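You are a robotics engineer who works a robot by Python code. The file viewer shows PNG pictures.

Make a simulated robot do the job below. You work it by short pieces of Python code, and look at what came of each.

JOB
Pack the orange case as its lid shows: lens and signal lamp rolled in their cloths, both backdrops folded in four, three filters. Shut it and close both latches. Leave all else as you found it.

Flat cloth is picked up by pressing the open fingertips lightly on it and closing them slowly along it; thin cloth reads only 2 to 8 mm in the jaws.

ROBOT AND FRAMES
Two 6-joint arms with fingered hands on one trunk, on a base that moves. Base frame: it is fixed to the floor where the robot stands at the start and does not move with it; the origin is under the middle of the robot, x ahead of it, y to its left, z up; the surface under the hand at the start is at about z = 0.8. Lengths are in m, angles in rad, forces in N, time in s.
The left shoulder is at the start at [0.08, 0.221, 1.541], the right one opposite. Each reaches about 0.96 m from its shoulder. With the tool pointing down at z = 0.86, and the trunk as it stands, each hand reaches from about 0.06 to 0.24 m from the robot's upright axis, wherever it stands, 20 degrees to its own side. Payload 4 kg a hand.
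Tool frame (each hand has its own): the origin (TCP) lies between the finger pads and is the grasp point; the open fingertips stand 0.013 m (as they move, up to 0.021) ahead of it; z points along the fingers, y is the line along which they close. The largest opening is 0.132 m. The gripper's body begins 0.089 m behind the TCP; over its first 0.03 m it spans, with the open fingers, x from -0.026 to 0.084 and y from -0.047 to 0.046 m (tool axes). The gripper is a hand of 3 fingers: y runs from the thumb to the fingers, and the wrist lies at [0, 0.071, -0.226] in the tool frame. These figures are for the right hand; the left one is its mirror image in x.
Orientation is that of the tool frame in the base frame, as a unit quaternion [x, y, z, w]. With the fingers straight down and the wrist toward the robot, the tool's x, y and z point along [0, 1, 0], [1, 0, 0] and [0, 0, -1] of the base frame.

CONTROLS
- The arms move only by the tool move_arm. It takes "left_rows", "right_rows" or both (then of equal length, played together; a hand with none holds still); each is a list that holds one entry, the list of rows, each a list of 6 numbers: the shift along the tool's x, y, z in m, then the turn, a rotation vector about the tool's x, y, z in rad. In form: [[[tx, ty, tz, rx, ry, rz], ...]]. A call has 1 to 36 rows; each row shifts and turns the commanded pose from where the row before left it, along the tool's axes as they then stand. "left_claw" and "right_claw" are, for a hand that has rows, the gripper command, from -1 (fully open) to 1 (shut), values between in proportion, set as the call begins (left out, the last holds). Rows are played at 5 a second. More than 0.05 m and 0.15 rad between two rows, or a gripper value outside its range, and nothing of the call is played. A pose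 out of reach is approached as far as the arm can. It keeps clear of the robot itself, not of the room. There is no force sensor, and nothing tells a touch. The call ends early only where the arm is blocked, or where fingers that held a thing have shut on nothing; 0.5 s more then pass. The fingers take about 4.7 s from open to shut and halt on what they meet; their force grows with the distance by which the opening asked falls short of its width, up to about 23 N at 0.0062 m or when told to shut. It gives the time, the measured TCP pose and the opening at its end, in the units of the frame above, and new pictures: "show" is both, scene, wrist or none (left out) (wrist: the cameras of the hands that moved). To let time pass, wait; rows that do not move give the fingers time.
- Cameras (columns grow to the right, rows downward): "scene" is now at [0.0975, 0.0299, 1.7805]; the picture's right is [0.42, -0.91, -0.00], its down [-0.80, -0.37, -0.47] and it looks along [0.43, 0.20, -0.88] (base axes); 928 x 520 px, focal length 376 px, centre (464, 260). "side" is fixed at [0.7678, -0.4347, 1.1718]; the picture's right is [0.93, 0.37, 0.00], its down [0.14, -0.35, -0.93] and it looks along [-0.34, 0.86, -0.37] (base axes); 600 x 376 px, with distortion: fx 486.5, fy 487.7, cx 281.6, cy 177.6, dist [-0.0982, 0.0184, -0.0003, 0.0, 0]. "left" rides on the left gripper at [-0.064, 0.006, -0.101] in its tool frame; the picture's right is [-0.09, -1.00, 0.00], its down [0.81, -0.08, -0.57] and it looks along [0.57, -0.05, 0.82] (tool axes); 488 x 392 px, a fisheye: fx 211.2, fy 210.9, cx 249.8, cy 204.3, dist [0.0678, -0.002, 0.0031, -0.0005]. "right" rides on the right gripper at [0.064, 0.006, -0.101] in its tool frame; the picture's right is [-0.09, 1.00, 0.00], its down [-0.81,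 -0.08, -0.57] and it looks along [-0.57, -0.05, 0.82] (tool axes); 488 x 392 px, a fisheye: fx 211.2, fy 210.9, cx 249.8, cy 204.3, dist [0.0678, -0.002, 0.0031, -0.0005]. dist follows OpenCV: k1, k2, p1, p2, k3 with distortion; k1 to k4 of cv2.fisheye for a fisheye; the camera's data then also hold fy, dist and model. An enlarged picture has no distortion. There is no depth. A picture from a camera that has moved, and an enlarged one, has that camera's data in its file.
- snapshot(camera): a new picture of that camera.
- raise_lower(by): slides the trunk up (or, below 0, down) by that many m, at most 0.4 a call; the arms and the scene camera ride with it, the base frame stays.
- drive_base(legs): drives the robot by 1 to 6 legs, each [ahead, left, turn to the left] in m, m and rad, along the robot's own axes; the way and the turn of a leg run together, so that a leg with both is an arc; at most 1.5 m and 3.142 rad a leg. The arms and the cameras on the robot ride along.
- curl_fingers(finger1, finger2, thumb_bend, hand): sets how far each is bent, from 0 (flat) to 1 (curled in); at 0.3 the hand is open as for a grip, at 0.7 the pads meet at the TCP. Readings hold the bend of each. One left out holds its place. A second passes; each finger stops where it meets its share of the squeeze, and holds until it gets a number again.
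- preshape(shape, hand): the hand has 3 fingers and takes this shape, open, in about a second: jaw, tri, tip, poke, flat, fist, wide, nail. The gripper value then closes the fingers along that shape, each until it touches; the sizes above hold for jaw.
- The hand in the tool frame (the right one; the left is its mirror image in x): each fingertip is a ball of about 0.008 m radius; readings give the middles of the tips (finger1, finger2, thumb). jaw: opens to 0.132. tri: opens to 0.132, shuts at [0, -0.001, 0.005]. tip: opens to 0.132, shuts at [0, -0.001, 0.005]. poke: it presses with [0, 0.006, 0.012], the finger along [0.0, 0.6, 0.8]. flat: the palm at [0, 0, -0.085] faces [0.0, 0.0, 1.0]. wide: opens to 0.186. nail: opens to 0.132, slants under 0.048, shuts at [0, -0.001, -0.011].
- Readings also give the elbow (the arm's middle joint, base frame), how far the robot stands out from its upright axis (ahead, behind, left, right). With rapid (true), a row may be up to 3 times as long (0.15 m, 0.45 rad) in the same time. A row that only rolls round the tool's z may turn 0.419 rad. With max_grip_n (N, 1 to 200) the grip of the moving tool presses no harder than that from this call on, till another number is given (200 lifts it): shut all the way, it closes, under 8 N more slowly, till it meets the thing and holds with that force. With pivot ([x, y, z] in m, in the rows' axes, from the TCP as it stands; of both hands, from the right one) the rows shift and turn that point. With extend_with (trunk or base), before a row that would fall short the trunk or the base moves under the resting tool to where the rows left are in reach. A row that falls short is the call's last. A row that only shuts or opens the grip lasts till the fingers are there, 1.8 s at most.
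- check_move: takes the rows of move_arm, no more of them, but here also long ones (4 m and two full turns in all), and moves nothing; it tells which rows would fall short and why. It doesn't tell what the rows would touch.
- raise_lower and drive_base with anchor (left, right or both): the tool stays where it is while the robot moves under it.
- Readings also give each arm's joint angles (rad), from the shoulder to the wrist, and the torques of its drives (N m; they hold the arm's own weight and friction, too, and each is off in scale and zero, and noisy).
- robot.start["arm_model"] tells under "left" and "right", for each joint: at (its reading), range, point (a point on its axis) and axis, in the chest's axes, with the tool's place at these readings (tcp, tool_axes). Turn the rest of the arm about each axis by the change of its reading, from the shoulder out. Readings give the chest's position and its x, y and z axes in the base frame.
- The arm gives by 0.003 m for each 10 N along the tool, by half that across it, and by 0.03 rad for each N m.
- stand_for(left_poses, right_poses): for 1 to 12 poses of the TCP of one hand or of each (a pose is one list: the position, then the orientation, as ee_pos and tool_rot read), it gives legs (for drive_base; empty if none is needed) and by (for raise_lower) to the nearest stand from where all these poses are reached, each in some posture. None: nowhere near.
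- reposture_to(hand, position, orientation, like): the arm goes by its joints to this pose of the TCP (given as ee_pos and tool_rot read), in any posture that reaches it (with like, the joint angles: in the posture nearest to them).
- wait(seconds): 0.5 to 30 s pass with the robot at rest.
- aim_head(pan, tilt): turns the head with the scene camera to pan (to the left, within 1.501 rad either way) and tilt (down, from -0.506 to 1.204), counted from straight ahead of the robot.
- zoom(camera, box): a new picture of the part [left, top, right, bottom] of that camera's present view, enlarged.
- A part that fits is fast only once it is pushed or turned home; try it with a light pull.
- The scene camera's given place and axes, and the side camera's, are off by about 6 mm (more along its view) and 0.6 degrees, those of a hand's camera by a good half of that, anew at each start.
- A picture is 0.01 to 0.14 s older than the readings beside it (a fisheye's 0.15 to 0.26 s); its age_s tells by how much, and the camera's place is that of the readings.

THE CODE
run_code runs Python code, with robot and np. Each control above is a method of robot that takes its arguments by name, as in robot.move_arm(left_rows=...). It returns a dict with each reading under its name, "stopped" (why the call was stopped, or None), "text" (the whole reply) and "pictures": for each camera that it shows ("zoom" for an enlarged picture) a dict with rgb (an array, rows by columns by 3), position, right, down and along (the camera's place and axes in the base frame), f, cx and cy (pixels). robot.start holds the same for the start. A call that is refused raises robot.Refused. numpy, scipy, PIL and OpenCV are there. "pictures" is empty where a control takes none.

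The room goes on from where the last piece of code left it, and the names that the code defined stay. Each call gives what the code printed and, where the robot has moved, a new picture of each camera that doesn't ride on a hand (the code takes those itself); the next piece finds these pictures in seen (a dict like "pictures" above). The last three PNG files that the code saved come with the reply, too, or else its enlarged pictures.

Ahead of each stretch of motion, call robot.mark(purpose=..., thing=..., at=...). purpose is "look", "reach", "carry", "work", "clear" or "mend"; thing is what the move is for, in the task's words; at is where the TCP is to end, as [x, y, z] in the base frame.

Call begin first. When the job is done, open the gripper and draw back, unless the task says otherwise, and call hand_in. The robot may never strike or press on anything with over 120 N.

Request:
begin()

```text
The code runs in /workdir/runs/start0.
t: 0.0
left_ee_pos: [0.5747, 0.3646, 0.9156]
left_tool_rot: [0.706, 0.708, -0.001, 0.001]
left_width: 0.132
left_shape: jaw
left_bend: [0.3, 0.3, 0.3]
left_fingertips: [[-0.0122, 0.0738, 0.0056], [0.0121, 0.0741, 0.0046], [-0.0008, -0.0753, 0.0038]]
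left_joint angles: [0.25, 0.653, 0.0, 0.665, -0.171, -1.991, -0.264]
left_joint torques: [-0.62, 14.71, -0.08, 4.36, -0.29, -0.46, 0.1]
left_elbow: [0.33, 0.285, 1.266]
right_ee_pos: [0.5632, -0.0649, 0.9163]
right_tool_rot: [0.707, 0.707, -0.001, 0.0]
right_width: 0.132
right_shape: jaw
right_bend: [0.3, 0.3, 0.3]
right_fingertips: [[0.0114, 0.0735, 0.006], [-0.0119, 0.074, 0.0047], [0.0014, -0.0745, 0.0041]]
right_joint angles: [-0.276, 0.611, 0.0, 0.738, 0.194, -2.021, 0.298]
right_joint torques: [-0.39, 18.31, 0.34, 4.98, 0.01, -0.62, -0.16]
right_elbow: [0.317, -0.154, 1.256]
trunk travel left (down, up): [-0.794, 0.046]
robot x, y, heading: [-0.0002, 0.0026, 0.0]
stands out: [0.71, 0.29, 0.41, 0.31]
chest position: [0.0052, 0.0013, 1.5409]
chest axes: [[1.0, 0.0, -0.0034], [0.0, 1.0, -0.0008], [0.0034, 0.0008, 1.0]]
head pan, tilt: [0.433, 1.073]
at 0 s; pictures: scene, side
```

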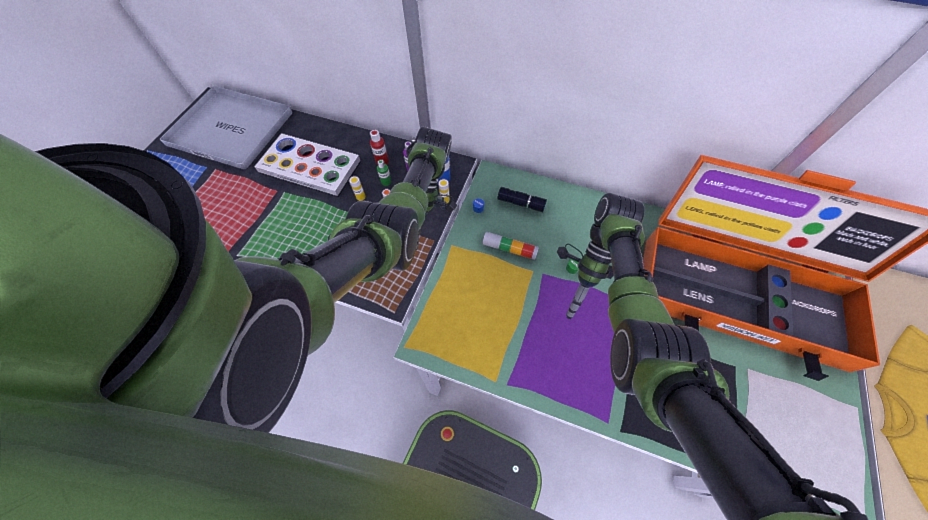

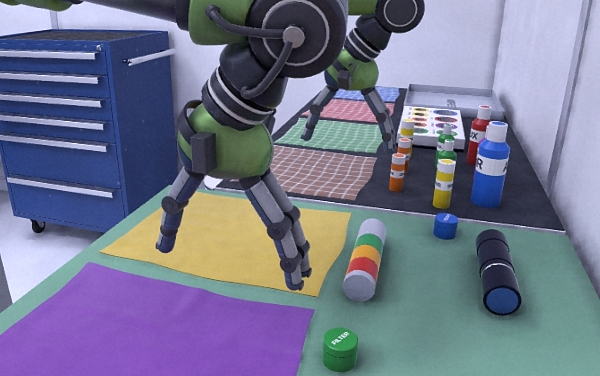

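```python
print(robot.start.keys())
print({k:v for k,v in robot.start['pictures']['scene'].items() if k!='rgb'})
print(robot.start['arm_model'])
from PIL import Image
r=robot.zoom(camera='scene',box=[630,140,928,400])
Image.fromarray(r['pictures']['zoom']['rgb']).save('a.png')
r=robot.zoom(camera='scene',box=[440,160,660,320])
Image.fromarray(r['pictures']['zoom']['rgb']).save('b.png')
print({k:v for k,v in r['pictures']['zoom'].items() if k!='rgb'}, r['pictures']['zoom']['rgb'].shape)
```

```text
dict_keys(['stopped', 'text', 't', 'left_ee_pos', 'left_tool_rot', 'left_width', 'left_shape', 'left_bend', 'left_fingertips', 'left_joint angles', 'left_joint torques', 'left_elbow', 'right_ee_pos', 'right_tool_rot', 'right_width', 'right_shape', 'right_bend', 'right_fingertips', 'right_joint angles', 'right_joint torques', 'right_elbow', 'trunk travel left (down, up)', 'robot x, y, heading', 'stands out', 'chest position', 'chest axes', 'head pan, tilt', 'pictures', 'arm_model'])
{'position': array([0.0975, 0.0299, 1.7805]), 'right': array([ 4.192e-01, -9.079e-01, -7.000e-04]), 'down': array([-0.7992, -0.3687, -0.4747]), 'along': array([ 0.4307,  0.1995, -0.8802]), 'f': 376.3, 'cx': 464.0, 'cy': 260.0, 'age_s': 0.086}
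{'left': {'at': [0.25028, 0.6531, 0.0, 0.6641, -0.17157, -1.99125, -0.26389], 'range': [[-1.8675, 1.8675], [-1.15192, 2.16421], [0.0, 0.0], [0.03491, 2.56563], [-2.86234, 2.86234], [-2.00713, 2.00713], [-3.00197, 3.00197]], 'point': [[0.0744, 0.2195, 0.1042], [0.0748, 0.2195, 0.0006], [0.1413, 0.2365, -0.0885], [0.3257, 0.2837, -0.2733], [0.4193, 0.3076, -0.3371], [0.6377, 0.3634, -0.3947], [0.593, 0.3633, -0.4486]], 'axis': [[-0.0034, -0.0008, 1.0], [0.2476, -0.9689, 0.0], [0.0, 0.0, 0.0], [0.2476, -0.9689, 0.0], [-0.9387, -0.2399, 0.2475], [0.2031, -0.9651, -0.1655], [0.6375, 0.002, 0.7705]], 'slides': [False, False, False, False, False, False, False], 'tcp': [0.5685, 0.3631, -0.6208], 'tool_axes': [[-0.0022, 1.0, -0.0008], [1.0, 0.0022, 0.0069], [0.0069, -0.0008, -1.0]]}, 'right': {'at': [-0.27489, 0.61174, 0.0, 0.73862, 0.19408, -2.02022, 0.29845], 'range': [[-1.8675, 1.8675], [-1.15192, 2.16421], [0.0, 0.0], [0.03491, 2.56563], [-2.86234, 2.86234], [-2.00713, 2.00713], [-3.00197, 3.00197]], 'point': [[0.0745, -0.2222, 0.1038], [0.0748, -0.2221, 0.0002], [0.1373, -0.2045, -0.0917], [0.3129, -0.155, -0.2841], [0.4079, -0.1282, -0.3448], [0.6265, -0.0666, -0.3949], [0.5818, -0.0665, -0.4487]], 'axis': [[0.0034, 0.0008, -1.0], [0.2714, -0.9625, 0.0001], [0.0, 0.0, 0.0], [0.2714, -0.9625, 0.0001], [0.9399, 0.2651, -0.2154], [0.2264, -0.9557, -0.1883], [-0.6387, 0.0003, -0.7694]], 'slides': [False, False, False, False, False, False, False], 'tcp': [0.557, -0.0665, -0.6208], 'tool_axes': [[-0.0002, 1.0, 0.0005], [1.0, 0.0002, 0.0053], [0.0053, 0.0005, -1.0]]}}
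{'position': array([0.0975, 0.0299, 1.7805]), 'right': array([ 4.192e-01, -9.079e-01, -7.000e-04]), 'down': array([-0.7992, -0.3687, -0.4747]), 'along': array([ 0.4307,  0.1995, -0.8802]), 'f': 1223.1, 'cx': 184.5, 'cy': 325.0, 'age_s': 0.086} (520, 928, 3)
at 0 s; pictures: a.png, b.png
```

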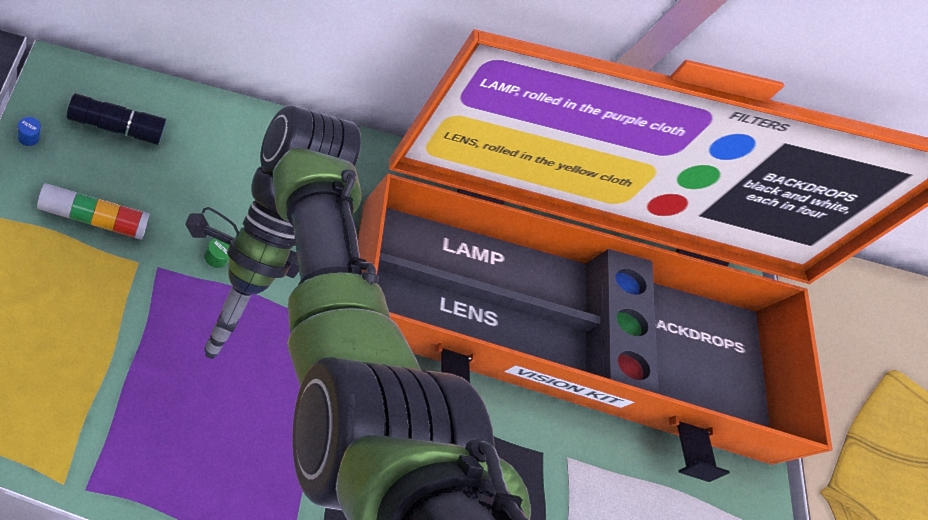

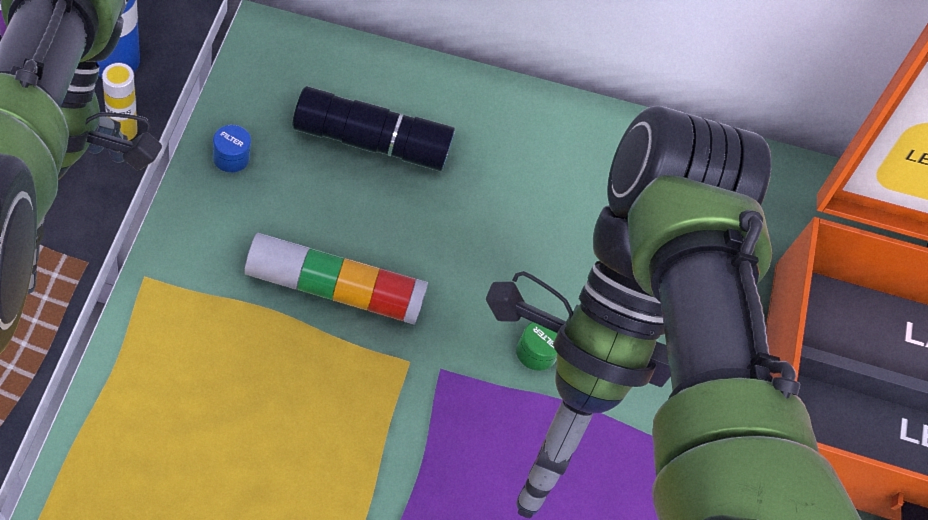

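```python
for c in ['left','right']:
    r=robot.snapshot(camera=c)
    p=r['pictures'][c]
    print({k:v for k,v in p.items() if k!='rgb'})
    Image.fromarray(p['rgb']).resize((976,784),Image.LANCZOS).save(c+'.png')
r=robot.snapshot(camera='side'); print({k:v for k,v in r['pictures']['side'].items() if k!='rgb'})
Image.fromarray(r['pictures']['side']['rgb']).resize((1200,752),Image.LANCZOS).save('side.png')
```

```text
{'position': array([0.5824, 0.3005, 1.0157]), 'right': array([-9.955e-01, -9.530e-02,  3.000e-04]), 'down': array([-0.0779,  0.8159,  0.5729]), 'along': array([-0.0548,  0.5703, -0.8196]), 'f': 211.2, 'cx': 249.8, 'cy': 204.3, 'fy': 210.9, 'dist': array([ 0.0678, -0.002 ,  0.0031, -0.0005]), 'model': 'fisheye', 'age_s': 0.194}
{'position': array([5.6850e-01, 1.0000e-04, 1.0168e+00]), 'right': array([ 0.9958, -0.0919, -0.0013]), 'down': array([-0.0744, -0.8138,  0.5764]), 'along': array([-0.0541, -0.5738, -0.8172]), 'f': 211.2, 'cx': 249.8, 'cy': 204.3, 'fy': 210.9, 'dist': array([ 0.0678, -0.002 ,  0.0031, -0.0005]), 'model': 'fisheye', 'age_s': 0.223}
{'position': array([ 0.7678, -0.4347,  1.1718]), 'right': array([0.9291, 0.3699, 0.    ]), 'down': array([ 0.1378, -0.346 , -0.9281]), 'along': array([-0.3433,  0.8622, -0.3724]), 'f': 486.5, 'cx': 281.6, 'cy': 177.6, 'fy': 487.7, 'dist': array([-0.0982,  0.0184, -0.0003,  0.    ,  0.    ]), 'model': 'radial', 'age_s': 0.099}
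at 0 s; pictures: left.png, right.png, side.png
```

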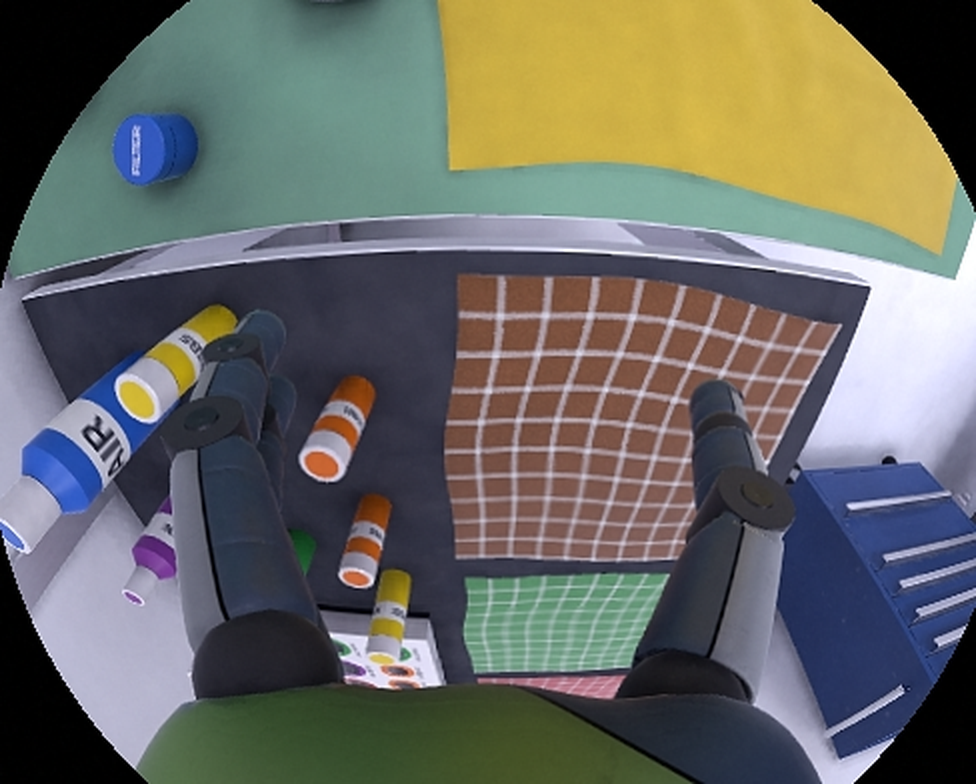

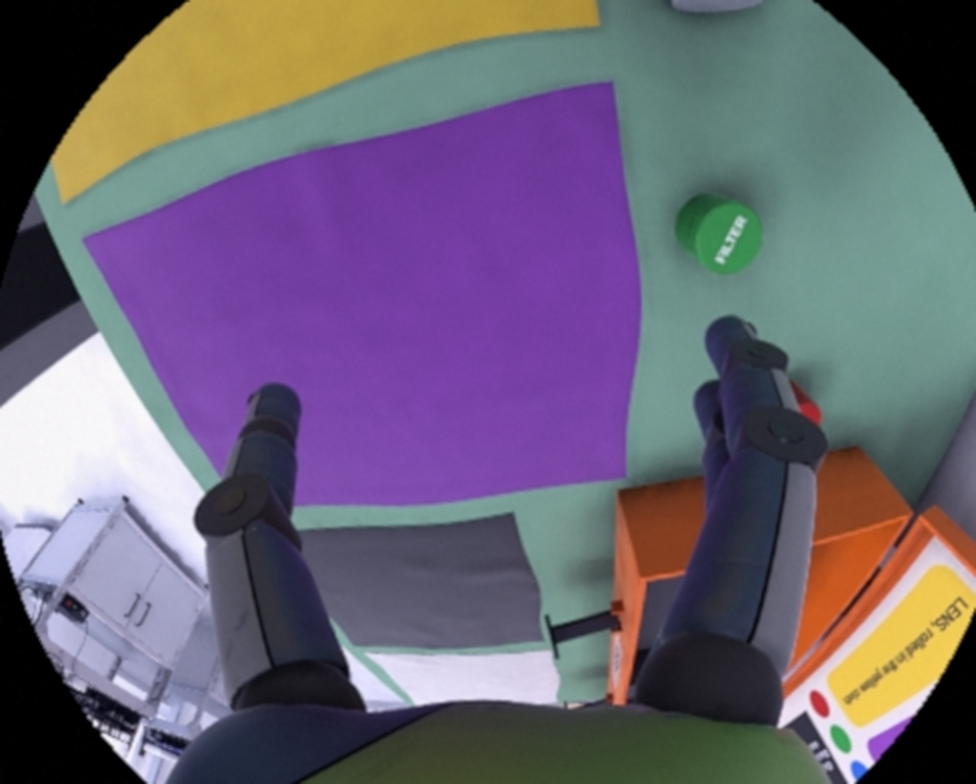

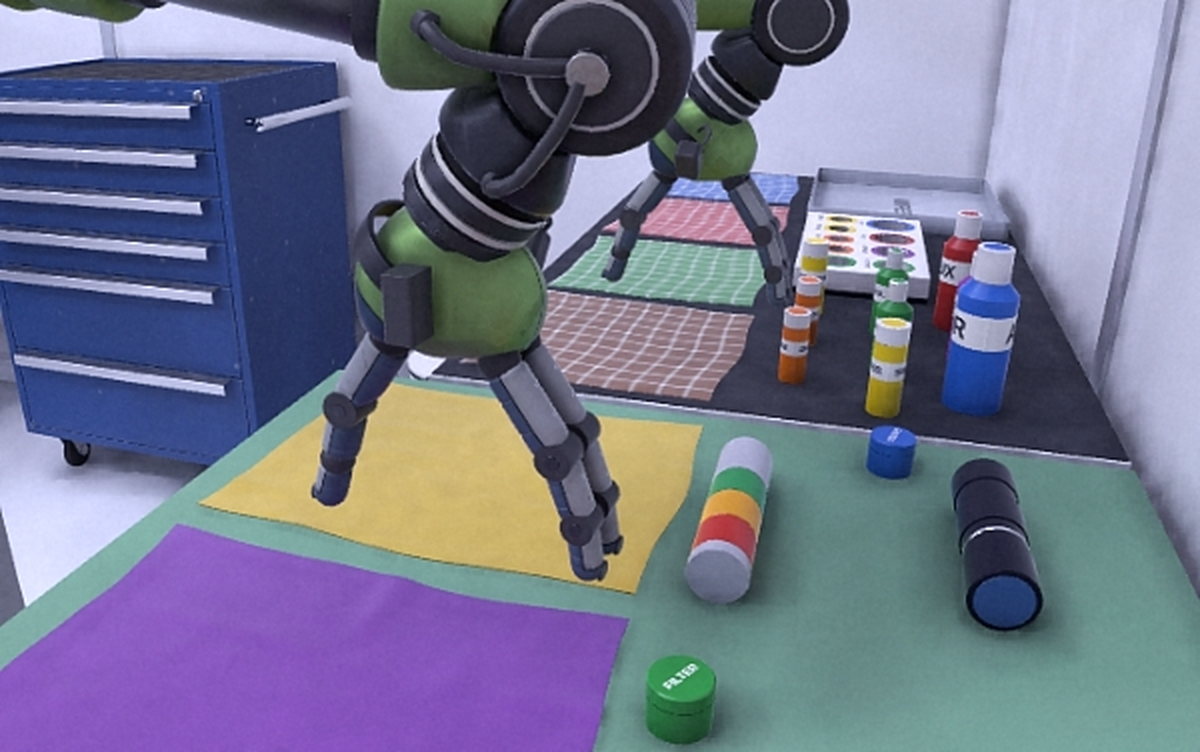

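```python
import cv2, numpy as np
from scipy.spatial.transform import Rotation as Rot
from PIL import Image, ImageDraw
np.set_printoptions(precision=4,suppress=True,linewidth=160)
def Rc(p): return np.array([p['right'],p['down'],p['along']],float)
def Km(p): return np.array([[p['f'],0,p['cx']],[0,p.get('fy',p['f']),p['cy']],[0,0,1.]])
def ray(p,uv):
    uv=np.array(uv,float).reshape(1,1,2)
    m=p.get('model')
    if m=='fisheye': n=cv2.fisheye.undistortPoints(uv,Km(p),np.array(p['dist'],float)).ravel()
    elif m=='radial': n=cv2.undistortPoints(uv,Km(p),np.array(p['dist'],float)).ravel()
    else: n=np.array([(uv[0,0,0]-p['cx'])/p['f'],(uv[0,0,1]-p['cy'])/p['f']])
    d=Rc(p).T@np.array([n[0],n[1],1.]); return np.array(p['position'],float),d/np.linalg.norm(d)
def onz(p,uv,z):
    o,d=ray(p,uv); return o+d*(z-o[2])/d[2]
def proj(p,X):
    X=np.atleast_2d(np.array(X,float)); c=(X-np.array(p['position']))@Rc(p).T
    m=p.get('model')
    if m=='fisheye':
        r=np.hypot(c[:,0],c[:,1]); th=np.arctan2(r,c[:,2]); k=p['dist']
        td=th*(1+k[0]*th**2+k[1]*th**4+k[2]*th**6+k[3]*th**8)
        return np.c_[p['f']*td*c[:,0]/r+p['cx'],p['fy']*td*c[:,1]/r+p['cy']]
    if m=='radial':
        return cv2.projectPoints(c.reshape(-1,1,3),np.zeros(3),np.zeros(3),Km(p),np.array(p['dist'],float))[0].reshape(-1,2)
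    return np.c_[p['f']*c[:,0]/c[:,2]+p['cx'],p['f']*c[:,1]/c[:,2]+p['cy']]
def tri(obs):
    A=np.zeros((3,3));b=np.zeros(3);rs=[ray(p,uv) for p,uv in obs]
    for o,d in rs:
        M=np.eye(3)-np.outer(d,d);A+=M;b+=M@o
    X=np.linalg.solve(A,b)
    return X,[round(float(np.linalg.norm(np.cross(X-o,d))),4) for o,d in rs]
def snap(c): return robot.snapshot(camera=c)['pictures'][c]
def zoom(c,box): return robot.zoom(camera=c,box=list(box))['pictures']['zoom']
def save(p,name,s=1):
    im=Image.fromarray(p['rgb'] if isinstance(p,dict) else p)
    if s!=1: im=im.resize((int(im.width*s),int(im.height*s)),Image.LANCZOS)
    im.save(name)
def ortho(p,x0,x1,y0,y1,z,res=0.001,grid=0.05,name=None):
    # picture: up = +x, left = +y
    xs=np.arange(x1,x0,-res); ys=np.arange(y1,y0,-res)
    XX,YY=np.meshgrid(xs,ys,indexing='ij')
    P=np.c_[XX.ravel(),YY.ravel(),np.full(XX.size,z)]
    uv=proj(p,P).reshape(XX.shape+(2,)).astype(np.float32)
    im=cv2.remap(p['rgb'],uv[...,0],uv[...,1],cv2.INTER_CUBIC)
    raw=im.copy()
    if grid:
        I=Image.fromarray(im);d=ImageDraw.Draw(I,'RGBA')
        for x in np.arange(np.ceil(x0/grid)*grid,x1,grid):
            r=(x1-x)/res; d.line([(0,r),(im.shape[1],r)],fill=(255,255,255,70)); d.text((2,r),'%.2f'%x,fill=(255,0,0,255))
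        for y in np.arange(np.ceil(y0/grid)*grid,y1,grid):
            c=(y1-y)/res; d.line([(c,0),(c,im.shape[0])],fill=(255,255,255,70)); d.text((c+1,2),'%.2f'%y,fill=(255,0,0,255))
        im=np.array(I)
    if name: Image.fromarray(im).save(name)
    return raw
S0=snap('scene');D0=snap('side');L0=snap('left');R0=snap('right')
# triangulate some
print('yellow corner far right',tri([(S0,(537,267)),(D0,(318,296)),(R0,(299.5,12.5))]))
print('yellow corner far left',tri([(S0,(452,246)),(D0,(351,212.5)),(L0,(225,85))]))
print('purple corner far left',tri([(S0,(544,274)),(D0,(314,309.5)),(R0,(306,41))]))
print('purple corner near left',tri([(S0,(508,384)),(D0,(88.5,262.5)),(R0,(41.5,119.5))]))
print('yellow corner near right',tri([(S0,(497,381)),(D0,(99.5,251.5)),(R0,(31.5,102))]))
print('green top',tri([(D0,(340.5,338.5)),(R0,(365,119))]))
print('blue top',tri([(D0,(445.5,218.5)),(L0,(69,74.5))]))
ortho(S0,0.2,1.0,-0.9,0.45,0.8,0.001,name='a.png');
```

```text
yellow corner far right (array([0.624 , 0.0476, 0.8179]), [0.0102, 0.004, 0.0102])
yellow corner far left (array([0.6028, 0.3089, 0.8049]), [0.005, 0.0024, 0.0054])
purple corner far left (array([0.6246, 0.024 , 0.8098]), [0.003, 0.0023, 0.0046])
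purple corner near left (array([0.3009, 0.0049, 0.8067]), [0.0014, 0.0032, 0.0036])
yellow corner near right (array([0.2963, 0.0321, 0.8086]), [0.0012, 0.003, 0.0031])
green top (array([ 0.6742, -0.0423,  0.8314]), [0.003, 0.003])
blue top (array([0.7568, 0.2954, 0.8286]), [0.0004, 0.0004])
at 0 s; pictures: a.png
```

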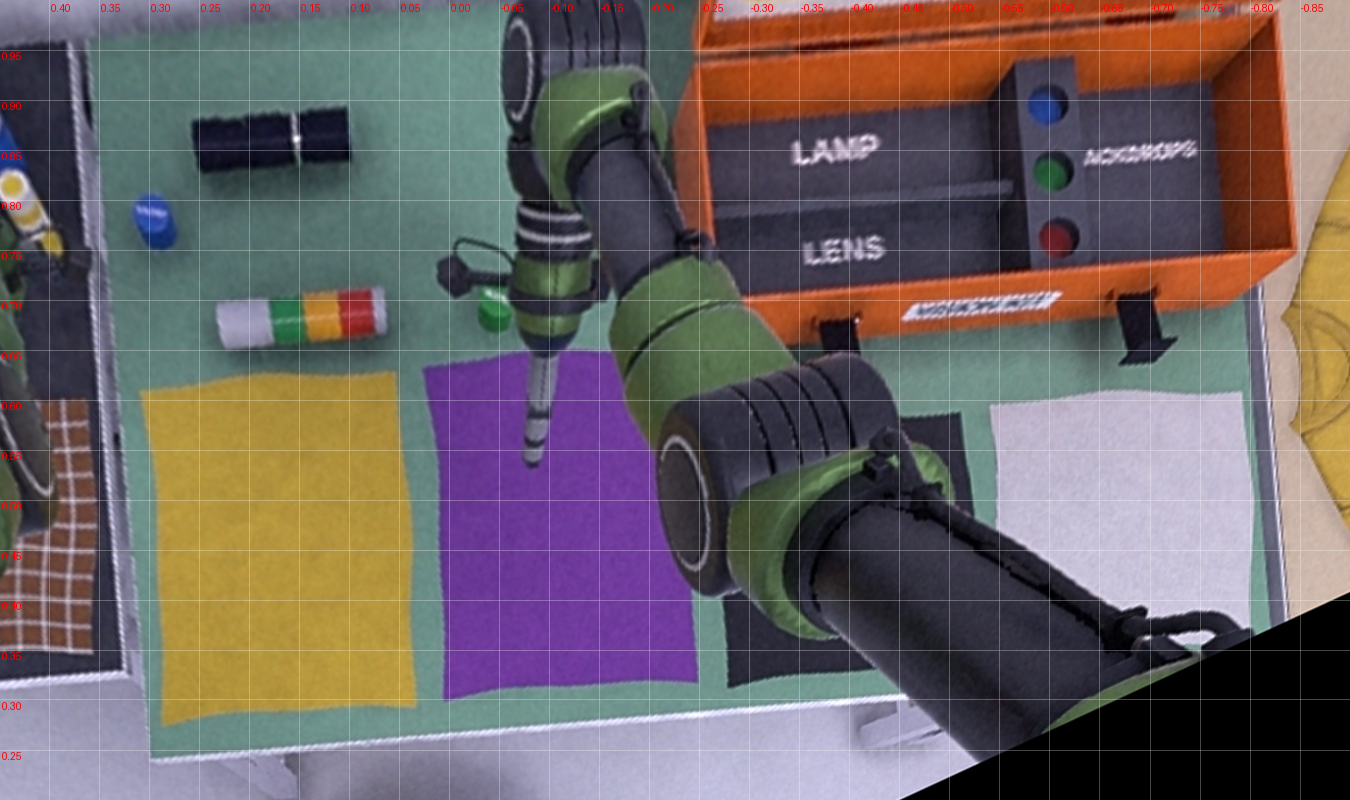

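```python
import time
from scipy.optimize import least_squares
AM=robot.start['arm_model']
ST=robot.start
def fk_chest(h,q,pts=False):
    m=AM[h];R=np.eye(3);t=np.zeros(3);P=[]
    for i in range(7):
        a=np.array(m['axis'][i]);p=np.array(m['point'][i])
        P.append(R@p+t)
        if np.linalg.norm(a)<0.5: continue
        Ri=Rot.from_rotvec(a/np.linalg.norm(a)*(q[i]-m['at'][i])).as_matrix()
        t=R@(p-Ri@p)+t;R=R@Ri
    T=R@np.array(m['tool_axes']).T
    X=R@np.array(m['tcp'])+t
    return (X,T,P) if pts else (X,T)
def chest(st): return np.array(st['chest position']),np.array(st['chest axes']).T
def fk(h,q,ch):
    X,T,P=fk_chest(h,q,True);c,C=ch
    return c+C@X,C@T,[c+C@p for p in P]
IDX=[0,1,3,4,5,6]
def ik(h,X,T,ch,q0):
    rg=np.array(AM[h]['range'])[IDX];c,C=ch
    Xc=C.T@(np.array(X)-c);Tc=C.T@T
    def full(v):
        q=np.zeros(7);q[IDX]=v;return q
    def f(v):
        x,t=fk_chest(h,full(v));return np.r_[x-Xc,0.2*Rot.from_matrix(t@Tc.T).as_rotvec()]
    s=least_squares(f,np.clip(np.array(q0)[IDX],rg[:,0]+1e-4,rg[:,1]-1e-4),bounds=(rg[:,0],rg[:,1]),xtol=1e-5,ftol=1e-6,max_nfev=40)
    return full(s.x),float(np.linalg.norm(s.fun))
for h in ['left','right']:
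    X,T,P=fk(h,ST[h+'_joint angles'],chest(ST));print(X,ST[h+'_ee_pos']);print(np.array(P))
R_DOWN=np.array([[0,1,0],[1,0,0],[0,0,-1.]]).T
def ori(yaw=0,pitch=0,roll=0):
    # yaw about base z; pitch>0: fingers lean toward tool y (away from the thumb); roll about tool y ; degrees
    return Rot.from_euler('z',yaw,degrees=True).as_matrix()@Rot.from_euler('y',-pitch,degrees=True).as_matrix()@Rot.from_euler('x',roll,degrees=True).as_matrix()@R_DOWN
print(ori(0,30))
print('base front',onz(S0,(450,412),0.3),onz(S0,(530,455),0.3),onz(S0,(450,412),0.2),onz(S0,(530,455),0.2))
print('leg',onz(S0,(432,394),0.0),onz(S0,(680,485),0.0))
print(robot.start['text'])
```

```text
[0.572  0.3637 0.918 ] [0.5747, 0.3646, 0.9156]
[[0.08   0.2209 1.6447]
 [0.08   0.2208 1.5411]
 [0.1462 0.2377 1.4517]
 [0.33   0.2847 1.2662]
 [0.4234 0.3085 1.2022]
 [0.6417 0.3642 1.144 ]
 [0.5968 0.3641 1.0902]]
[ 0.5591 -0.0654  0.9178] [0.5632, -0.0649, 0.9163]
[[ 0.0801 -0.2208  1.6446]
 [ 0.08   -0.2208  1.541 ]
 [ 0.1421 -0.2032  1.4488]
 [ 0.3169 -0.1537  1.2557]
 [ 0.4115 -0.1269  1.1945]
 [ 0.6298 -0.0651  1.1433]
 [ 0.5848 -0.0651  1.0897]]
[[ 0.     0.866  0.5  ]
 [ 1.     0.     0.   ]
 [ 0.     0.5   -0.866]]
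base front [0.225  0.1464 0.3   ] [ 0.2159 -0.1683  0.3   ] [0.2336 0.1543 0.2   ] [ 0.2239 -0.1817  0.2   ]
leg [0.285  0.2767 0.    ] [ 0.3933 -0.799   0.    ]
t: 0.0
left_ee_pos: [0.5747, 0.3646, 0.9156]
left_tool_rot: [0.706, 0.708, -0.001, 0.001]
left_width: 0.132
left_shape: jaw
left_bend: [0.3, 0.3, 0.3]
left_fingertips: [[-0.0122, 0.0738, 0.0056], [0.0121, 0.0741, 0.0046], [-0.0008, -0.0753, 0.0038]]
left_joint angles: [0.25, 0.653, 0.0, 0.665, -0.171, -1.991, -0.264]
left_joint torques: [-0.62, 14.71, -0.08, 4.36, -0.29, -0.46, 0.1]
left_elbow: [0.33, 0.285, 1.266]
right_ee_pos: [0.5632, -0.0649, 0.9163]
right_tool_rot: [0.707, 0.707, -0.001, 0.0]
right_width: 0.132
right_shape: jaw
right_bend: [0.3, 0.3, 0.3]
right_fingertips: [[0.0114, 0.0735, 0.006], [-0.0119, 0.074, 0.0047], [0.0014, -0.0745, 0.0041]]
right_joint angles: [-0.276, 0.611, 0.0, 0.738, 0.194, -2.021, 0.298]
right_joint torques: [-0.39, 18.31, 0.34, 4.98, 0.01, -0.62, -0.16]
right_elbow: [0.317, -0.154, 1.256]
trunk travel left (down, up): [-0.794, 0.046]
robot x, y, heading: [-0.0002, 0.0026, 0.0]
stands out: [0.71, 0.29, 0.41, 0.31]
chest position: [0.0052, 0.0013, 1.5409]
chest axes: [[1.0, 0.0, -0.0034], [0.0, 1.0, -0.0008], [0.0034, 0.0008, 1.0]]
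head pan, tilt: [0.433, 1.073]
at 0 s; pictures: none, as the robot has not moved
```

```python
def ik_all(h,X,T,ch,tol=0.002):
    sols=[]
    sg=1 if h=='left' else -1
    for q5,q6,q7 in [(0,-1.5,0),(0,-1.0,2.5),(0,-1.0,-2.5),(0,0.8,2.5),(0,0.8,-2.5),(1.5,-1,0),(-1.5,-1,0),(1.5,1,0),(-1.5,1,0),(2.5,1,0),(-2.5,1,0)]:
        q,e=ik(h,X,T,ch,[0,0.4,0,1.0,q5,q6,q7])
        if e<tol and not any(np.abs(q-s).max()<0.05 for s in sols): sols.append(q)
    return sols
def ik_any(h,X,T,ch,tol=0.002):
    for q5,q6,q7 in [(0,-1.5,0),(0,-1.0,2.5),(0,-1.0,-2.5),(0,0.8,2.5),(0,0.8,-2.5),(1.5,-1,0),(-1.5,-1,0)]:
        q,e=ik(h,X,T,ch,[0,0.4,0,1.0,q5,q6,q7])
        if e<tol: return q
t0=time.time()
for dz in [0.04,0,-0.1,-0.2]:
    ch=(np.array([0.005,0,1.541+dz]),np.eye(3))
    print('dz',dz)
    for x in [0.3,0.4,0.5,0.6,0.7,0.8,0.9]:
        s=''
        for p in [-20,-10,0,10,20,30,45,60,75]:
            q,e=ik('right',[x,-0.1,0.81],ori(0,p),ch,[0,0.4,0,1.0,0,-1.5,0])
            s+=' %d'%p if e<0.002 else ' .'
        print(x,s)
print(time.time()-t0)
```

```text
dz 0.04
0.3  -20 -10 0 10 20 30 45 60 75
0.4  . -10 0 10 20 30 45 60 75
0.5  . . . 10 20 30 45 60 75
0.6  . . . . . . 45 60 .
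0.7  . . . . . . . . .
0.8  . . . . . . . . .
0.9  . . . . . . . . .
dz 0
0.3  . . 0 10 20 30 45 60 75
0.4  . -10 0 10 20 30 45 60 75
0.5  . . 0 10 20 30 45 60 75
0.6  . . . . 20 30 45 60 75
0.7  . . . . . . . . .
0.8  . . . . . . . . .
0.9  . . . . . . . . .
dz -0.1
0.3  . . . . 20 30 45 60 75
0.4  . . . . 20 30 45 60 75
0.5  . . . . 20 30 45 60 75
0.6  . . . 10 20 30 45 60 75
0.7  . . . . . 30 45 60 75
0.8  . . . . . . . . .
0.9  . . . . . . . . .
dz -0.2
0.3  . . . . . 30 45 60 75
0.4  . . . . . . 45 60 75
0.5  . . . . . . 45 60 75
0.6  . -10 . . . 30 45 60 75
0.7  . . . . 20 30 45 60 75
0.8  . . . . . . 45 60 75
0.9  . . . . . . . . .
4.3909525871276855
at 0 s; pictures: none, as the robot has not moved
```

```python
t0=time.time()
for dz in [0,-0.15,-0.3]:
    ch=(np.array([0.005,0,1.541+dz]),np.eye(3))
    print('dz',dz)
    for x in [0.3,0.45,0.6,0.7,0.8,0.9]:
        s=''
        for yw in [-150,-120,-90,-60,-30,0,30,60,90,120,150,180]:
            q=ik_any('right',[x,-0.1,0.81],ori(yw,0),ch)
            s+=' %5d'%yw if q is not None else '     .'
        print(x,s)
print(time.time()-t0)
ch=(np.array([0.005,0,1.541-0.15]),np.eye(3))
for yw in [-90,90,180]:
    print(yw,ik_all('right',[0.5,-0.1,0.81],ori(yw,0),ch))
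```

```text
dz 0
0.3      .  -120   -90   -60   -30     0    30    60    90   120   150   180
0.45   -150  -120   -90   -60   -30     0    30    60    90   120   150   180
0.6   -150  -120     .     .     .     .     .     .     .     .   150   180
0.7      .     .     .     .     .     .     .     .     .     .     .     .
0.8      .     .     .     .     .     .     .     .     .     .     .     .
0.9      .     .     .     .     .     .     .     .     .     .     .     .
dz -0.15
0.3      .  -120   -90   -60     .     .     .     .     .   120   150   180
0.45   -150  -120   -90   -60     .     .     .     .    90   120   150   180
0.6   -150  -120   -90   -60   -30     .     .    60    90   120   150   180
0.7   -150  -120   -90     .     .     .     .     .     .   120   150   180
0.8      .     .     .     .     .     .     .     .     .     .     .     .
0.9      .     .     .     .     .     .     .     .     .     .     .     .
dz -0.3
0.3      .  -120   -90     .     .     .     .     .     .     .   150   180
0.45   -150  -120   -90     .     .     .     .     .     .   120   150   180
0.6   -150  -120   -90     .     .     .     .     .     .   120   150   180
0.7   -150  -120   -90   -60   -30     .     .     .    90   120   150   180
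0.8   -150  -120     .     .     .     .     .     .     .     .   150   180
0.9      .     .     .     .     .     .     .     .     .     .     .     .
21.47048020362854
-90 [array([-0.1213,  0.1083,  0.    ,  1.6068,  0.692 , -1.6064,  1.7582]), array([-0.1214,  0.1082,  0.    ,  1.607 , -2.4495,  1.6066, -1.3832])]
90 [array([-0.4306,  0.2145,  0.    ,  1.4702, -0.6746, -1.9349, -1.3082]), array([-0.4307,  0.2145,  0.    ,  1.4701,  2.4671,  1.935 ,  1.8335])]
180 [array([-0.3361, -0.0335,  0.    ,  1.7705, -0.2422, -1.0828, -2.7646])]
at 0 s; pictures: none, as the robot has not moved
```

```python
def pose(st,h): return np.array(st[h+'_ee_pos']),Rot.from_quat(st[h+'_tool_rot']).as_matrix()
def tips(st,h):
    X,T=pose(st,h);return X+np.array(st[h+'_fingertips'])@T.T
def mark(p,pts,name,s=1,col=(255,0,0),r=3):
    im=Image.fromarray(p['rgb']).resize((int(p['rgb'].shape[1]*s),int(p['rgb'].shape[0]*s)),Image.LANCZOS);d=ImageDraw.Draw(im)
    for u,v in proj(p,pts):
        u=(u+0.5)*s-0.5;v=(v+0.5)*s-0.5
        d.line([(u-r,v),(u+r,v)],fill=col);d.line([(u,v-r),(u,v+r)],fill=col)
    im.save(name)
TP=np.vstack([tips(ST,'left'),tips(ST,'right')])
Z1=zoom('side',[130,110,430,310]);mark(Z1,TP,'a.png',1.5)
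Z2=zoom('side',[300,190,600,376]);save(Z2,'b.png',1.5)
Z3=zoom('scene',[440,180,640,330]);mark(Z3,TP,'c.png',1.5)
print(Z1['rgb'].shape,{k:v for k,v in Z1.items() if k!='rgb'});print(proj(Z1,TP));print(proj(Z3,TP))
```

```text
(377, 600, 3) {'position': array([ 0.7678, -0.4347,  1.1718]), 'right': array([0.9291, 0.3699, 0.    ]), 'down': array([ 0.1378, -0.346 , -0.9281]), 'along': array([-0.3433,  0.8622, -0.3724]), 'f': 904.8, 'cx': 303.0, 'cy': 126.7, 'age_s': 0.099}
[[502.7417  75.8889]
 [507.7886  67.153 ]
 [350.3569  52.5563]
 [339.856  305.0299]
 [325.1769 327.0996]
 [ 87.5905 257.2476]]
[[125.5266  98.7503]
 [ 99.0803  87.7703]
 [ 26.6144 235.918 ]
 [602.3409 294.5396]
 [633.201  304.7388]
 [556.4654 468.4558]]
at 0 s; pictures: a.png, b.png, c.png
```

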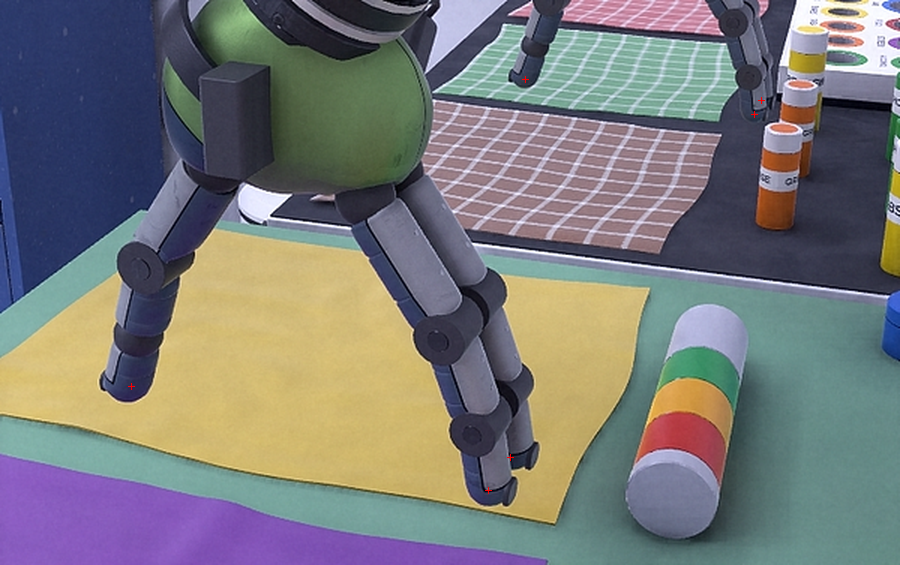

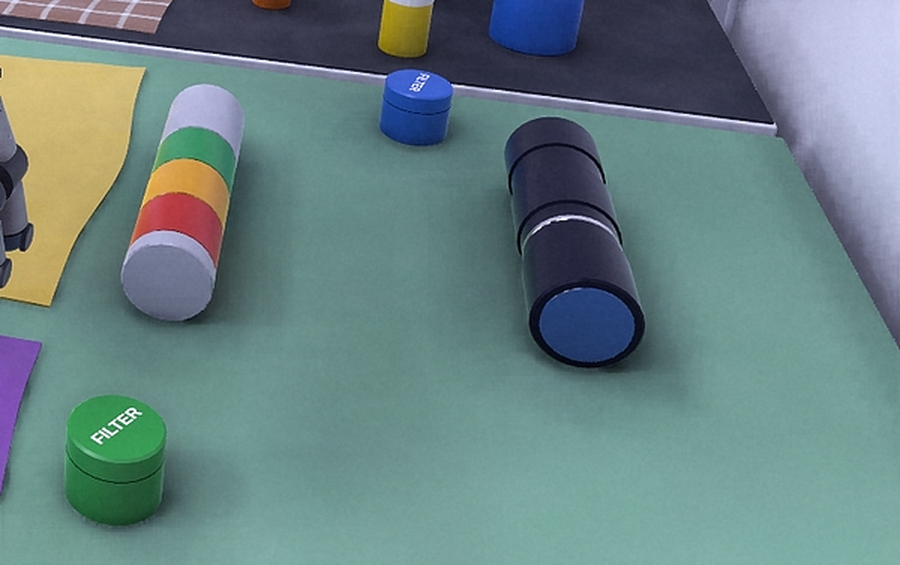

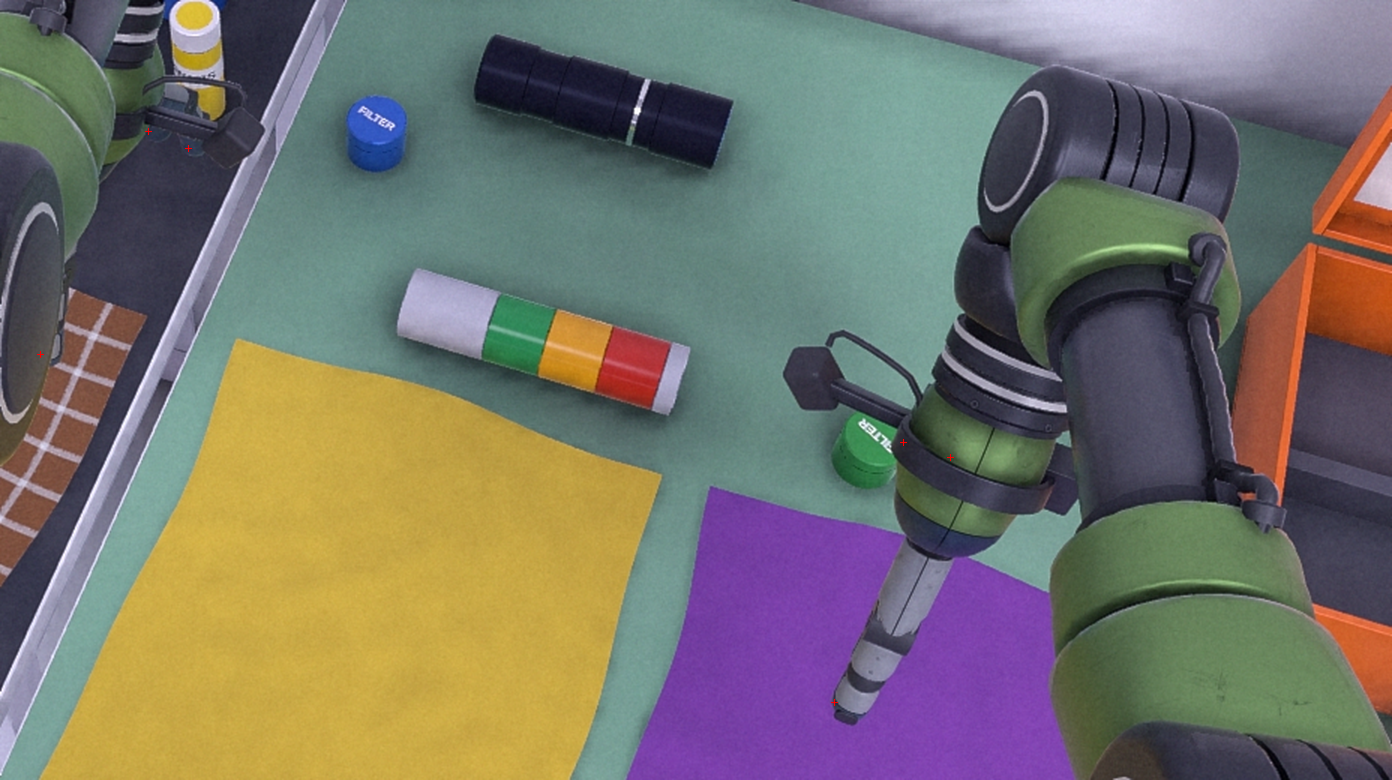

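```python
def px(u,v,s): return ((u+0.5)/s-0.5,(v+0.5)/s-0.5)
CAL={c:np.zeros(6) for c in ['scene','side','left','right']}
def corr(p,cam,v=None):
    v=CAL[cam] if v is None else v
    q=dict(p);R=Rc(p).T
    q['position']=np.array(p['position'])+R@v[:3]
    R2=R@Rot.from_rotvec(v[3:]).as_matrix()
    q['right'],q['down'],q['along']=R2[:,0],R2[:,1],R2[:,2]
    return q
OBS=[];FIX={};ONT=set()
def ob(p,cam,name,uv,s=1,sig=0.7): OBS.append((p,cam,name,np.array(px(uv[0],uv[1],s)),sig))
FIX['rt0'],FIX['rf2_0'],FIX['lt0'],FIX['lf1_0'],FIX['lf2_0'],FIX['rf1_0']=TP[5],TP[4],TP[2],TP[0],TP[1],TP[3]
for n,uv in dict(rt0=(128,383),rf2_0=(488,487),lt0=(523,75)).items(): ob(Z1,'side',n,uv,1.5,1.5)
for n,uv in dict(yfl=(145,68),yfr=(50,305),pfl=(41,341),gt=(116,429),bt=(418,85)).items(): ob(Z2,'side',n,uv,1.5,1.0)
for n,uv in dict(pnl=(177,525),ynr=(199,503)).items(): ob(D0,'side',n,uv,2,0.7)
for n,uv in dict(yfl=(236,339),yfr=(661,475),pfl=(710,487),bt=(377,120)).items(): ob(Z3,'scene',n,uv,1.5,1.2)
ob(Z3,'scene','rt0',(851,701),1.5,2.5);ob(Z3,'scene','lf1_0',(196,146),1.5,3)
for n,uv in dict(yfl=(450,170),ynl=(941,254),bt=(138,149)).items(): ob(L0,'left',n,uv,2,0.6)
for n,uv in dict(yfr=(599,25),pfl=(612,82),pnl=(83,239),ynr=(63,204),gt=(730,238)).items(): ob(R0,'right',n,uv,2,0.6)
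ob(R0,'right','rt0',(274,408),2,1.5);ob(R0,'right','rf1_0',(731,341),2,1.5)
ob(L0,'left','lt0',(716,405),2,1.5);ob(L0,'left','lf1_0',(261,335),2,1.5)
Z4=zoom('scene',[390,300,630,440]);save(Z4,'a.png',1.5)
ONT|={'yfl','yfr','pfl','pnl','ynr','ynl'}
```

```text
at 0 s; pictures: a.png
```

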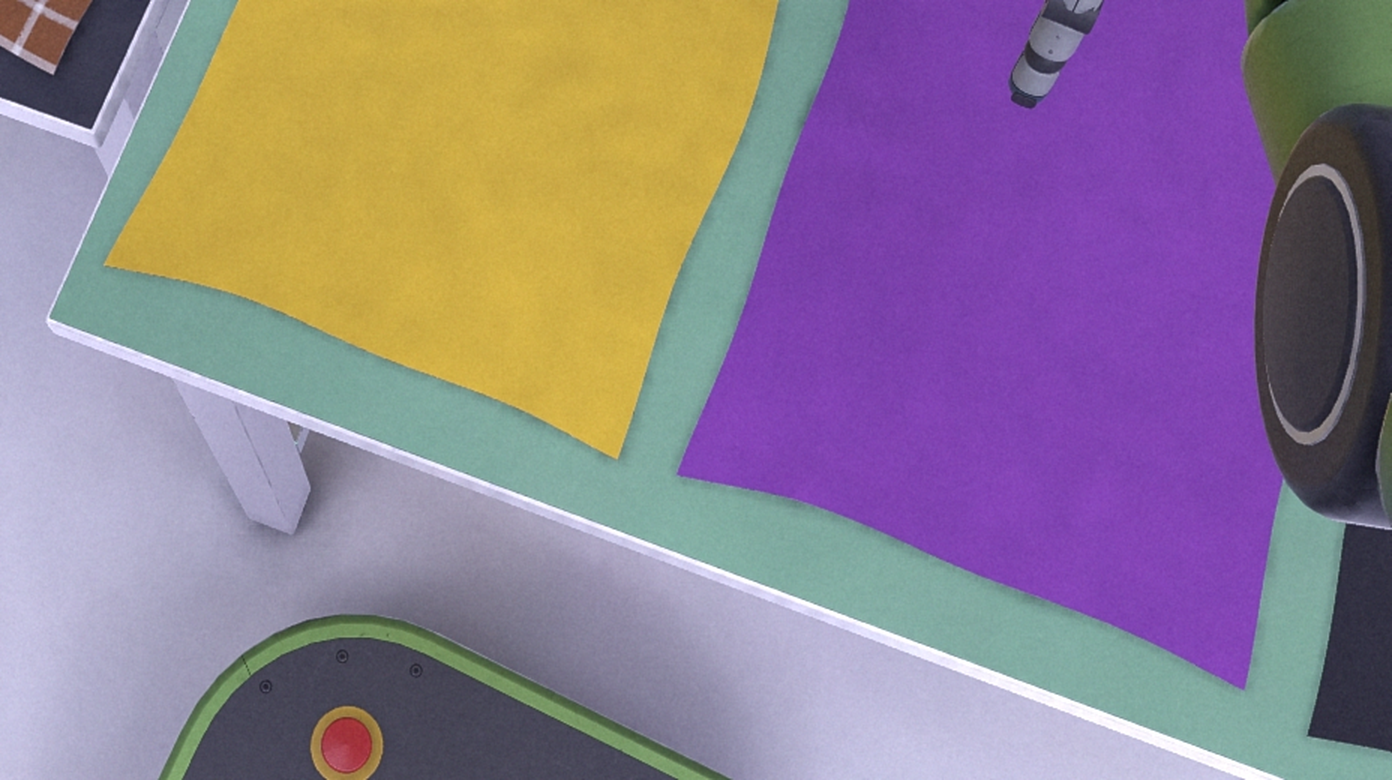

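```python
for n,uv in dict(ynl=(104,265),ynr=(619,460),pnl=(677,475)).items(): ob(Z4,'scene',n,uv,1.5,1.2)
CAMS=['scene','side','left','right']
def solve(verbose=True):
    names=sorted({o[2] for o in OBS if o[2] not in FIX})
    X0=[]
    for n in names:
        os_=[(o[0],o[3]) for o in OBS if o[2]==n]
        X0.append(tri(os_)[0] if len(os_)>1 else onz(os_[0][0],os_[0][1],0.803))
    def f(v):
        r=[];cal={c:v[6*i:6*i+6] for i,c in enumerate(CAMS)};zt=v[24];P=dict(zip(names,v[25:].reshape(-1,3)));P.update(FIX)
        for p,cam,n,uv,sig in OBS: r+=list((proj(corr(p,cam,cal[cam]),P[n])[0]-uv)/sig)
        for c in CAMS:
            k=1 if c in('scene','side') else 0.55
            r+=list(cal[c][:3]/(np.array([0.004,0.004,0.007])*k))+list(cal[c][3:]/(0.007*k))
        for n in names:
            if n in ONT: r.append((P[n][2]-zt)/0.0007)
        return np.array(r)
    s=least_squares(f,np.r_[np.concatenate([CAL[c] for c in CAMS]),0.803,np.ravel(X0)],x_scale=0.01,loss='soft_l1')
    for i,c in enumerate(CAMS): CAL[c]=s.x[6*i:6*i+6]
    P=dict(zip(names,s.x[25:].reshape(-1,3)))
    cov=np.linalg.inv(s.jac.T@s.jac)
    if verbose:
        print('cloth z',s.x[24],'+-',cov[24,24]**.5,'cost',s.cost)
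        for c in CAMS: print(c,CAL[c])
        for n in names: print(n,P[n])
        r=f(s.x)
        print([(o[1],o[2],np.round(r[2*i:2*i+2],1)) for i,o in enumerate(OBS) if np.abs(r[2*i:2*i+2]).max()>1.5])
    return P
PTS=solve()
Z2c,Z3c,Z4c=corr(Z2,'side'),corr(Z3,'scene'),corr(Z4,'scene')
ZT=0.802
for nm,e1,e2,es,a,b in [('lens',(488,69),(721,132),(587,324),(529,324),(645,324)),('lamp',(408,301),(679,381),(166,279),(121,279),(212,279))]:
    X,err=tri([(Z3c,px(*e2,1.5)),(Z2c,px(*es,1.5))]);print(nm,'end',X,err)
    print(' other end',onz(Z3c,px(*e1,1.5),X[2]))
    d=np.dot(X-Z2c['position'],Z2c['along']);print(' dia',(b[0]-a[0])/1.5/Z2c['f']*d)
print('table corner',onz(Z4c,px(50,319,1.5),ZT),'edge',onz(Z4c,px(1275,775,1.5),ZT))
print('leg',[onz(Z4c,px(*uv,1.5),0) for uv in [(250,518),(295,533),(311,490)]])
```

```text
cloth z 0.8022383514012078 +- 0.0010045596824064694 cost 10.558384792692598
scene [-0.001  -0.0002  0.0112 -0.002  -0.0036  0.0035]
side [-0.0022  0.0009  0.0032 -0.0024  0.0045 -0.003 ]
left [ 0.0032  0.0001 -0.0068  0.0001  0.0025  0.0009]
right [ 0.0022 -0.0015 -0.0058  0.0021 -0.0005 -0.0003]
bt [0.7588 0.2911 0.8291]
gt [ 0.6766 -0.0399  0.8294]
pfl [0.6254 0.032  0.8025]
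pnl [0.2961 0.0119 0.8019]
yfl [0.6021 0.3101 0.8022]
yfr [0.6209 0.0591 0.8022]
ynl [0.2726 0.2898 0.802 ]
ynr [0.2911 0.0386 0.8027]
[]
lens end [0.8398 0.103  0.8224] [0.0006, 0.0006]
 other end [0.8268 0.2472 0.8224]
 dia 0.04803028351023624
lamp end [0.6699 0.0691 0.8219] [0.0002, 0.0002]
 other end [0.6551 0.2264 0.8219]
 dia 0.03957397095944246
table corner [0.24   0.3003 0.802 ] edge [ 0.2879 -0.2588  0.802 ]
leg [array([0.2822, 0.2951, 0.    ]), array([0.287, 0.257, 0.   ]), array([0.3221, 0.26  , 0.    ])]
at 0 s; pictures: none, as the robot has not moved
```

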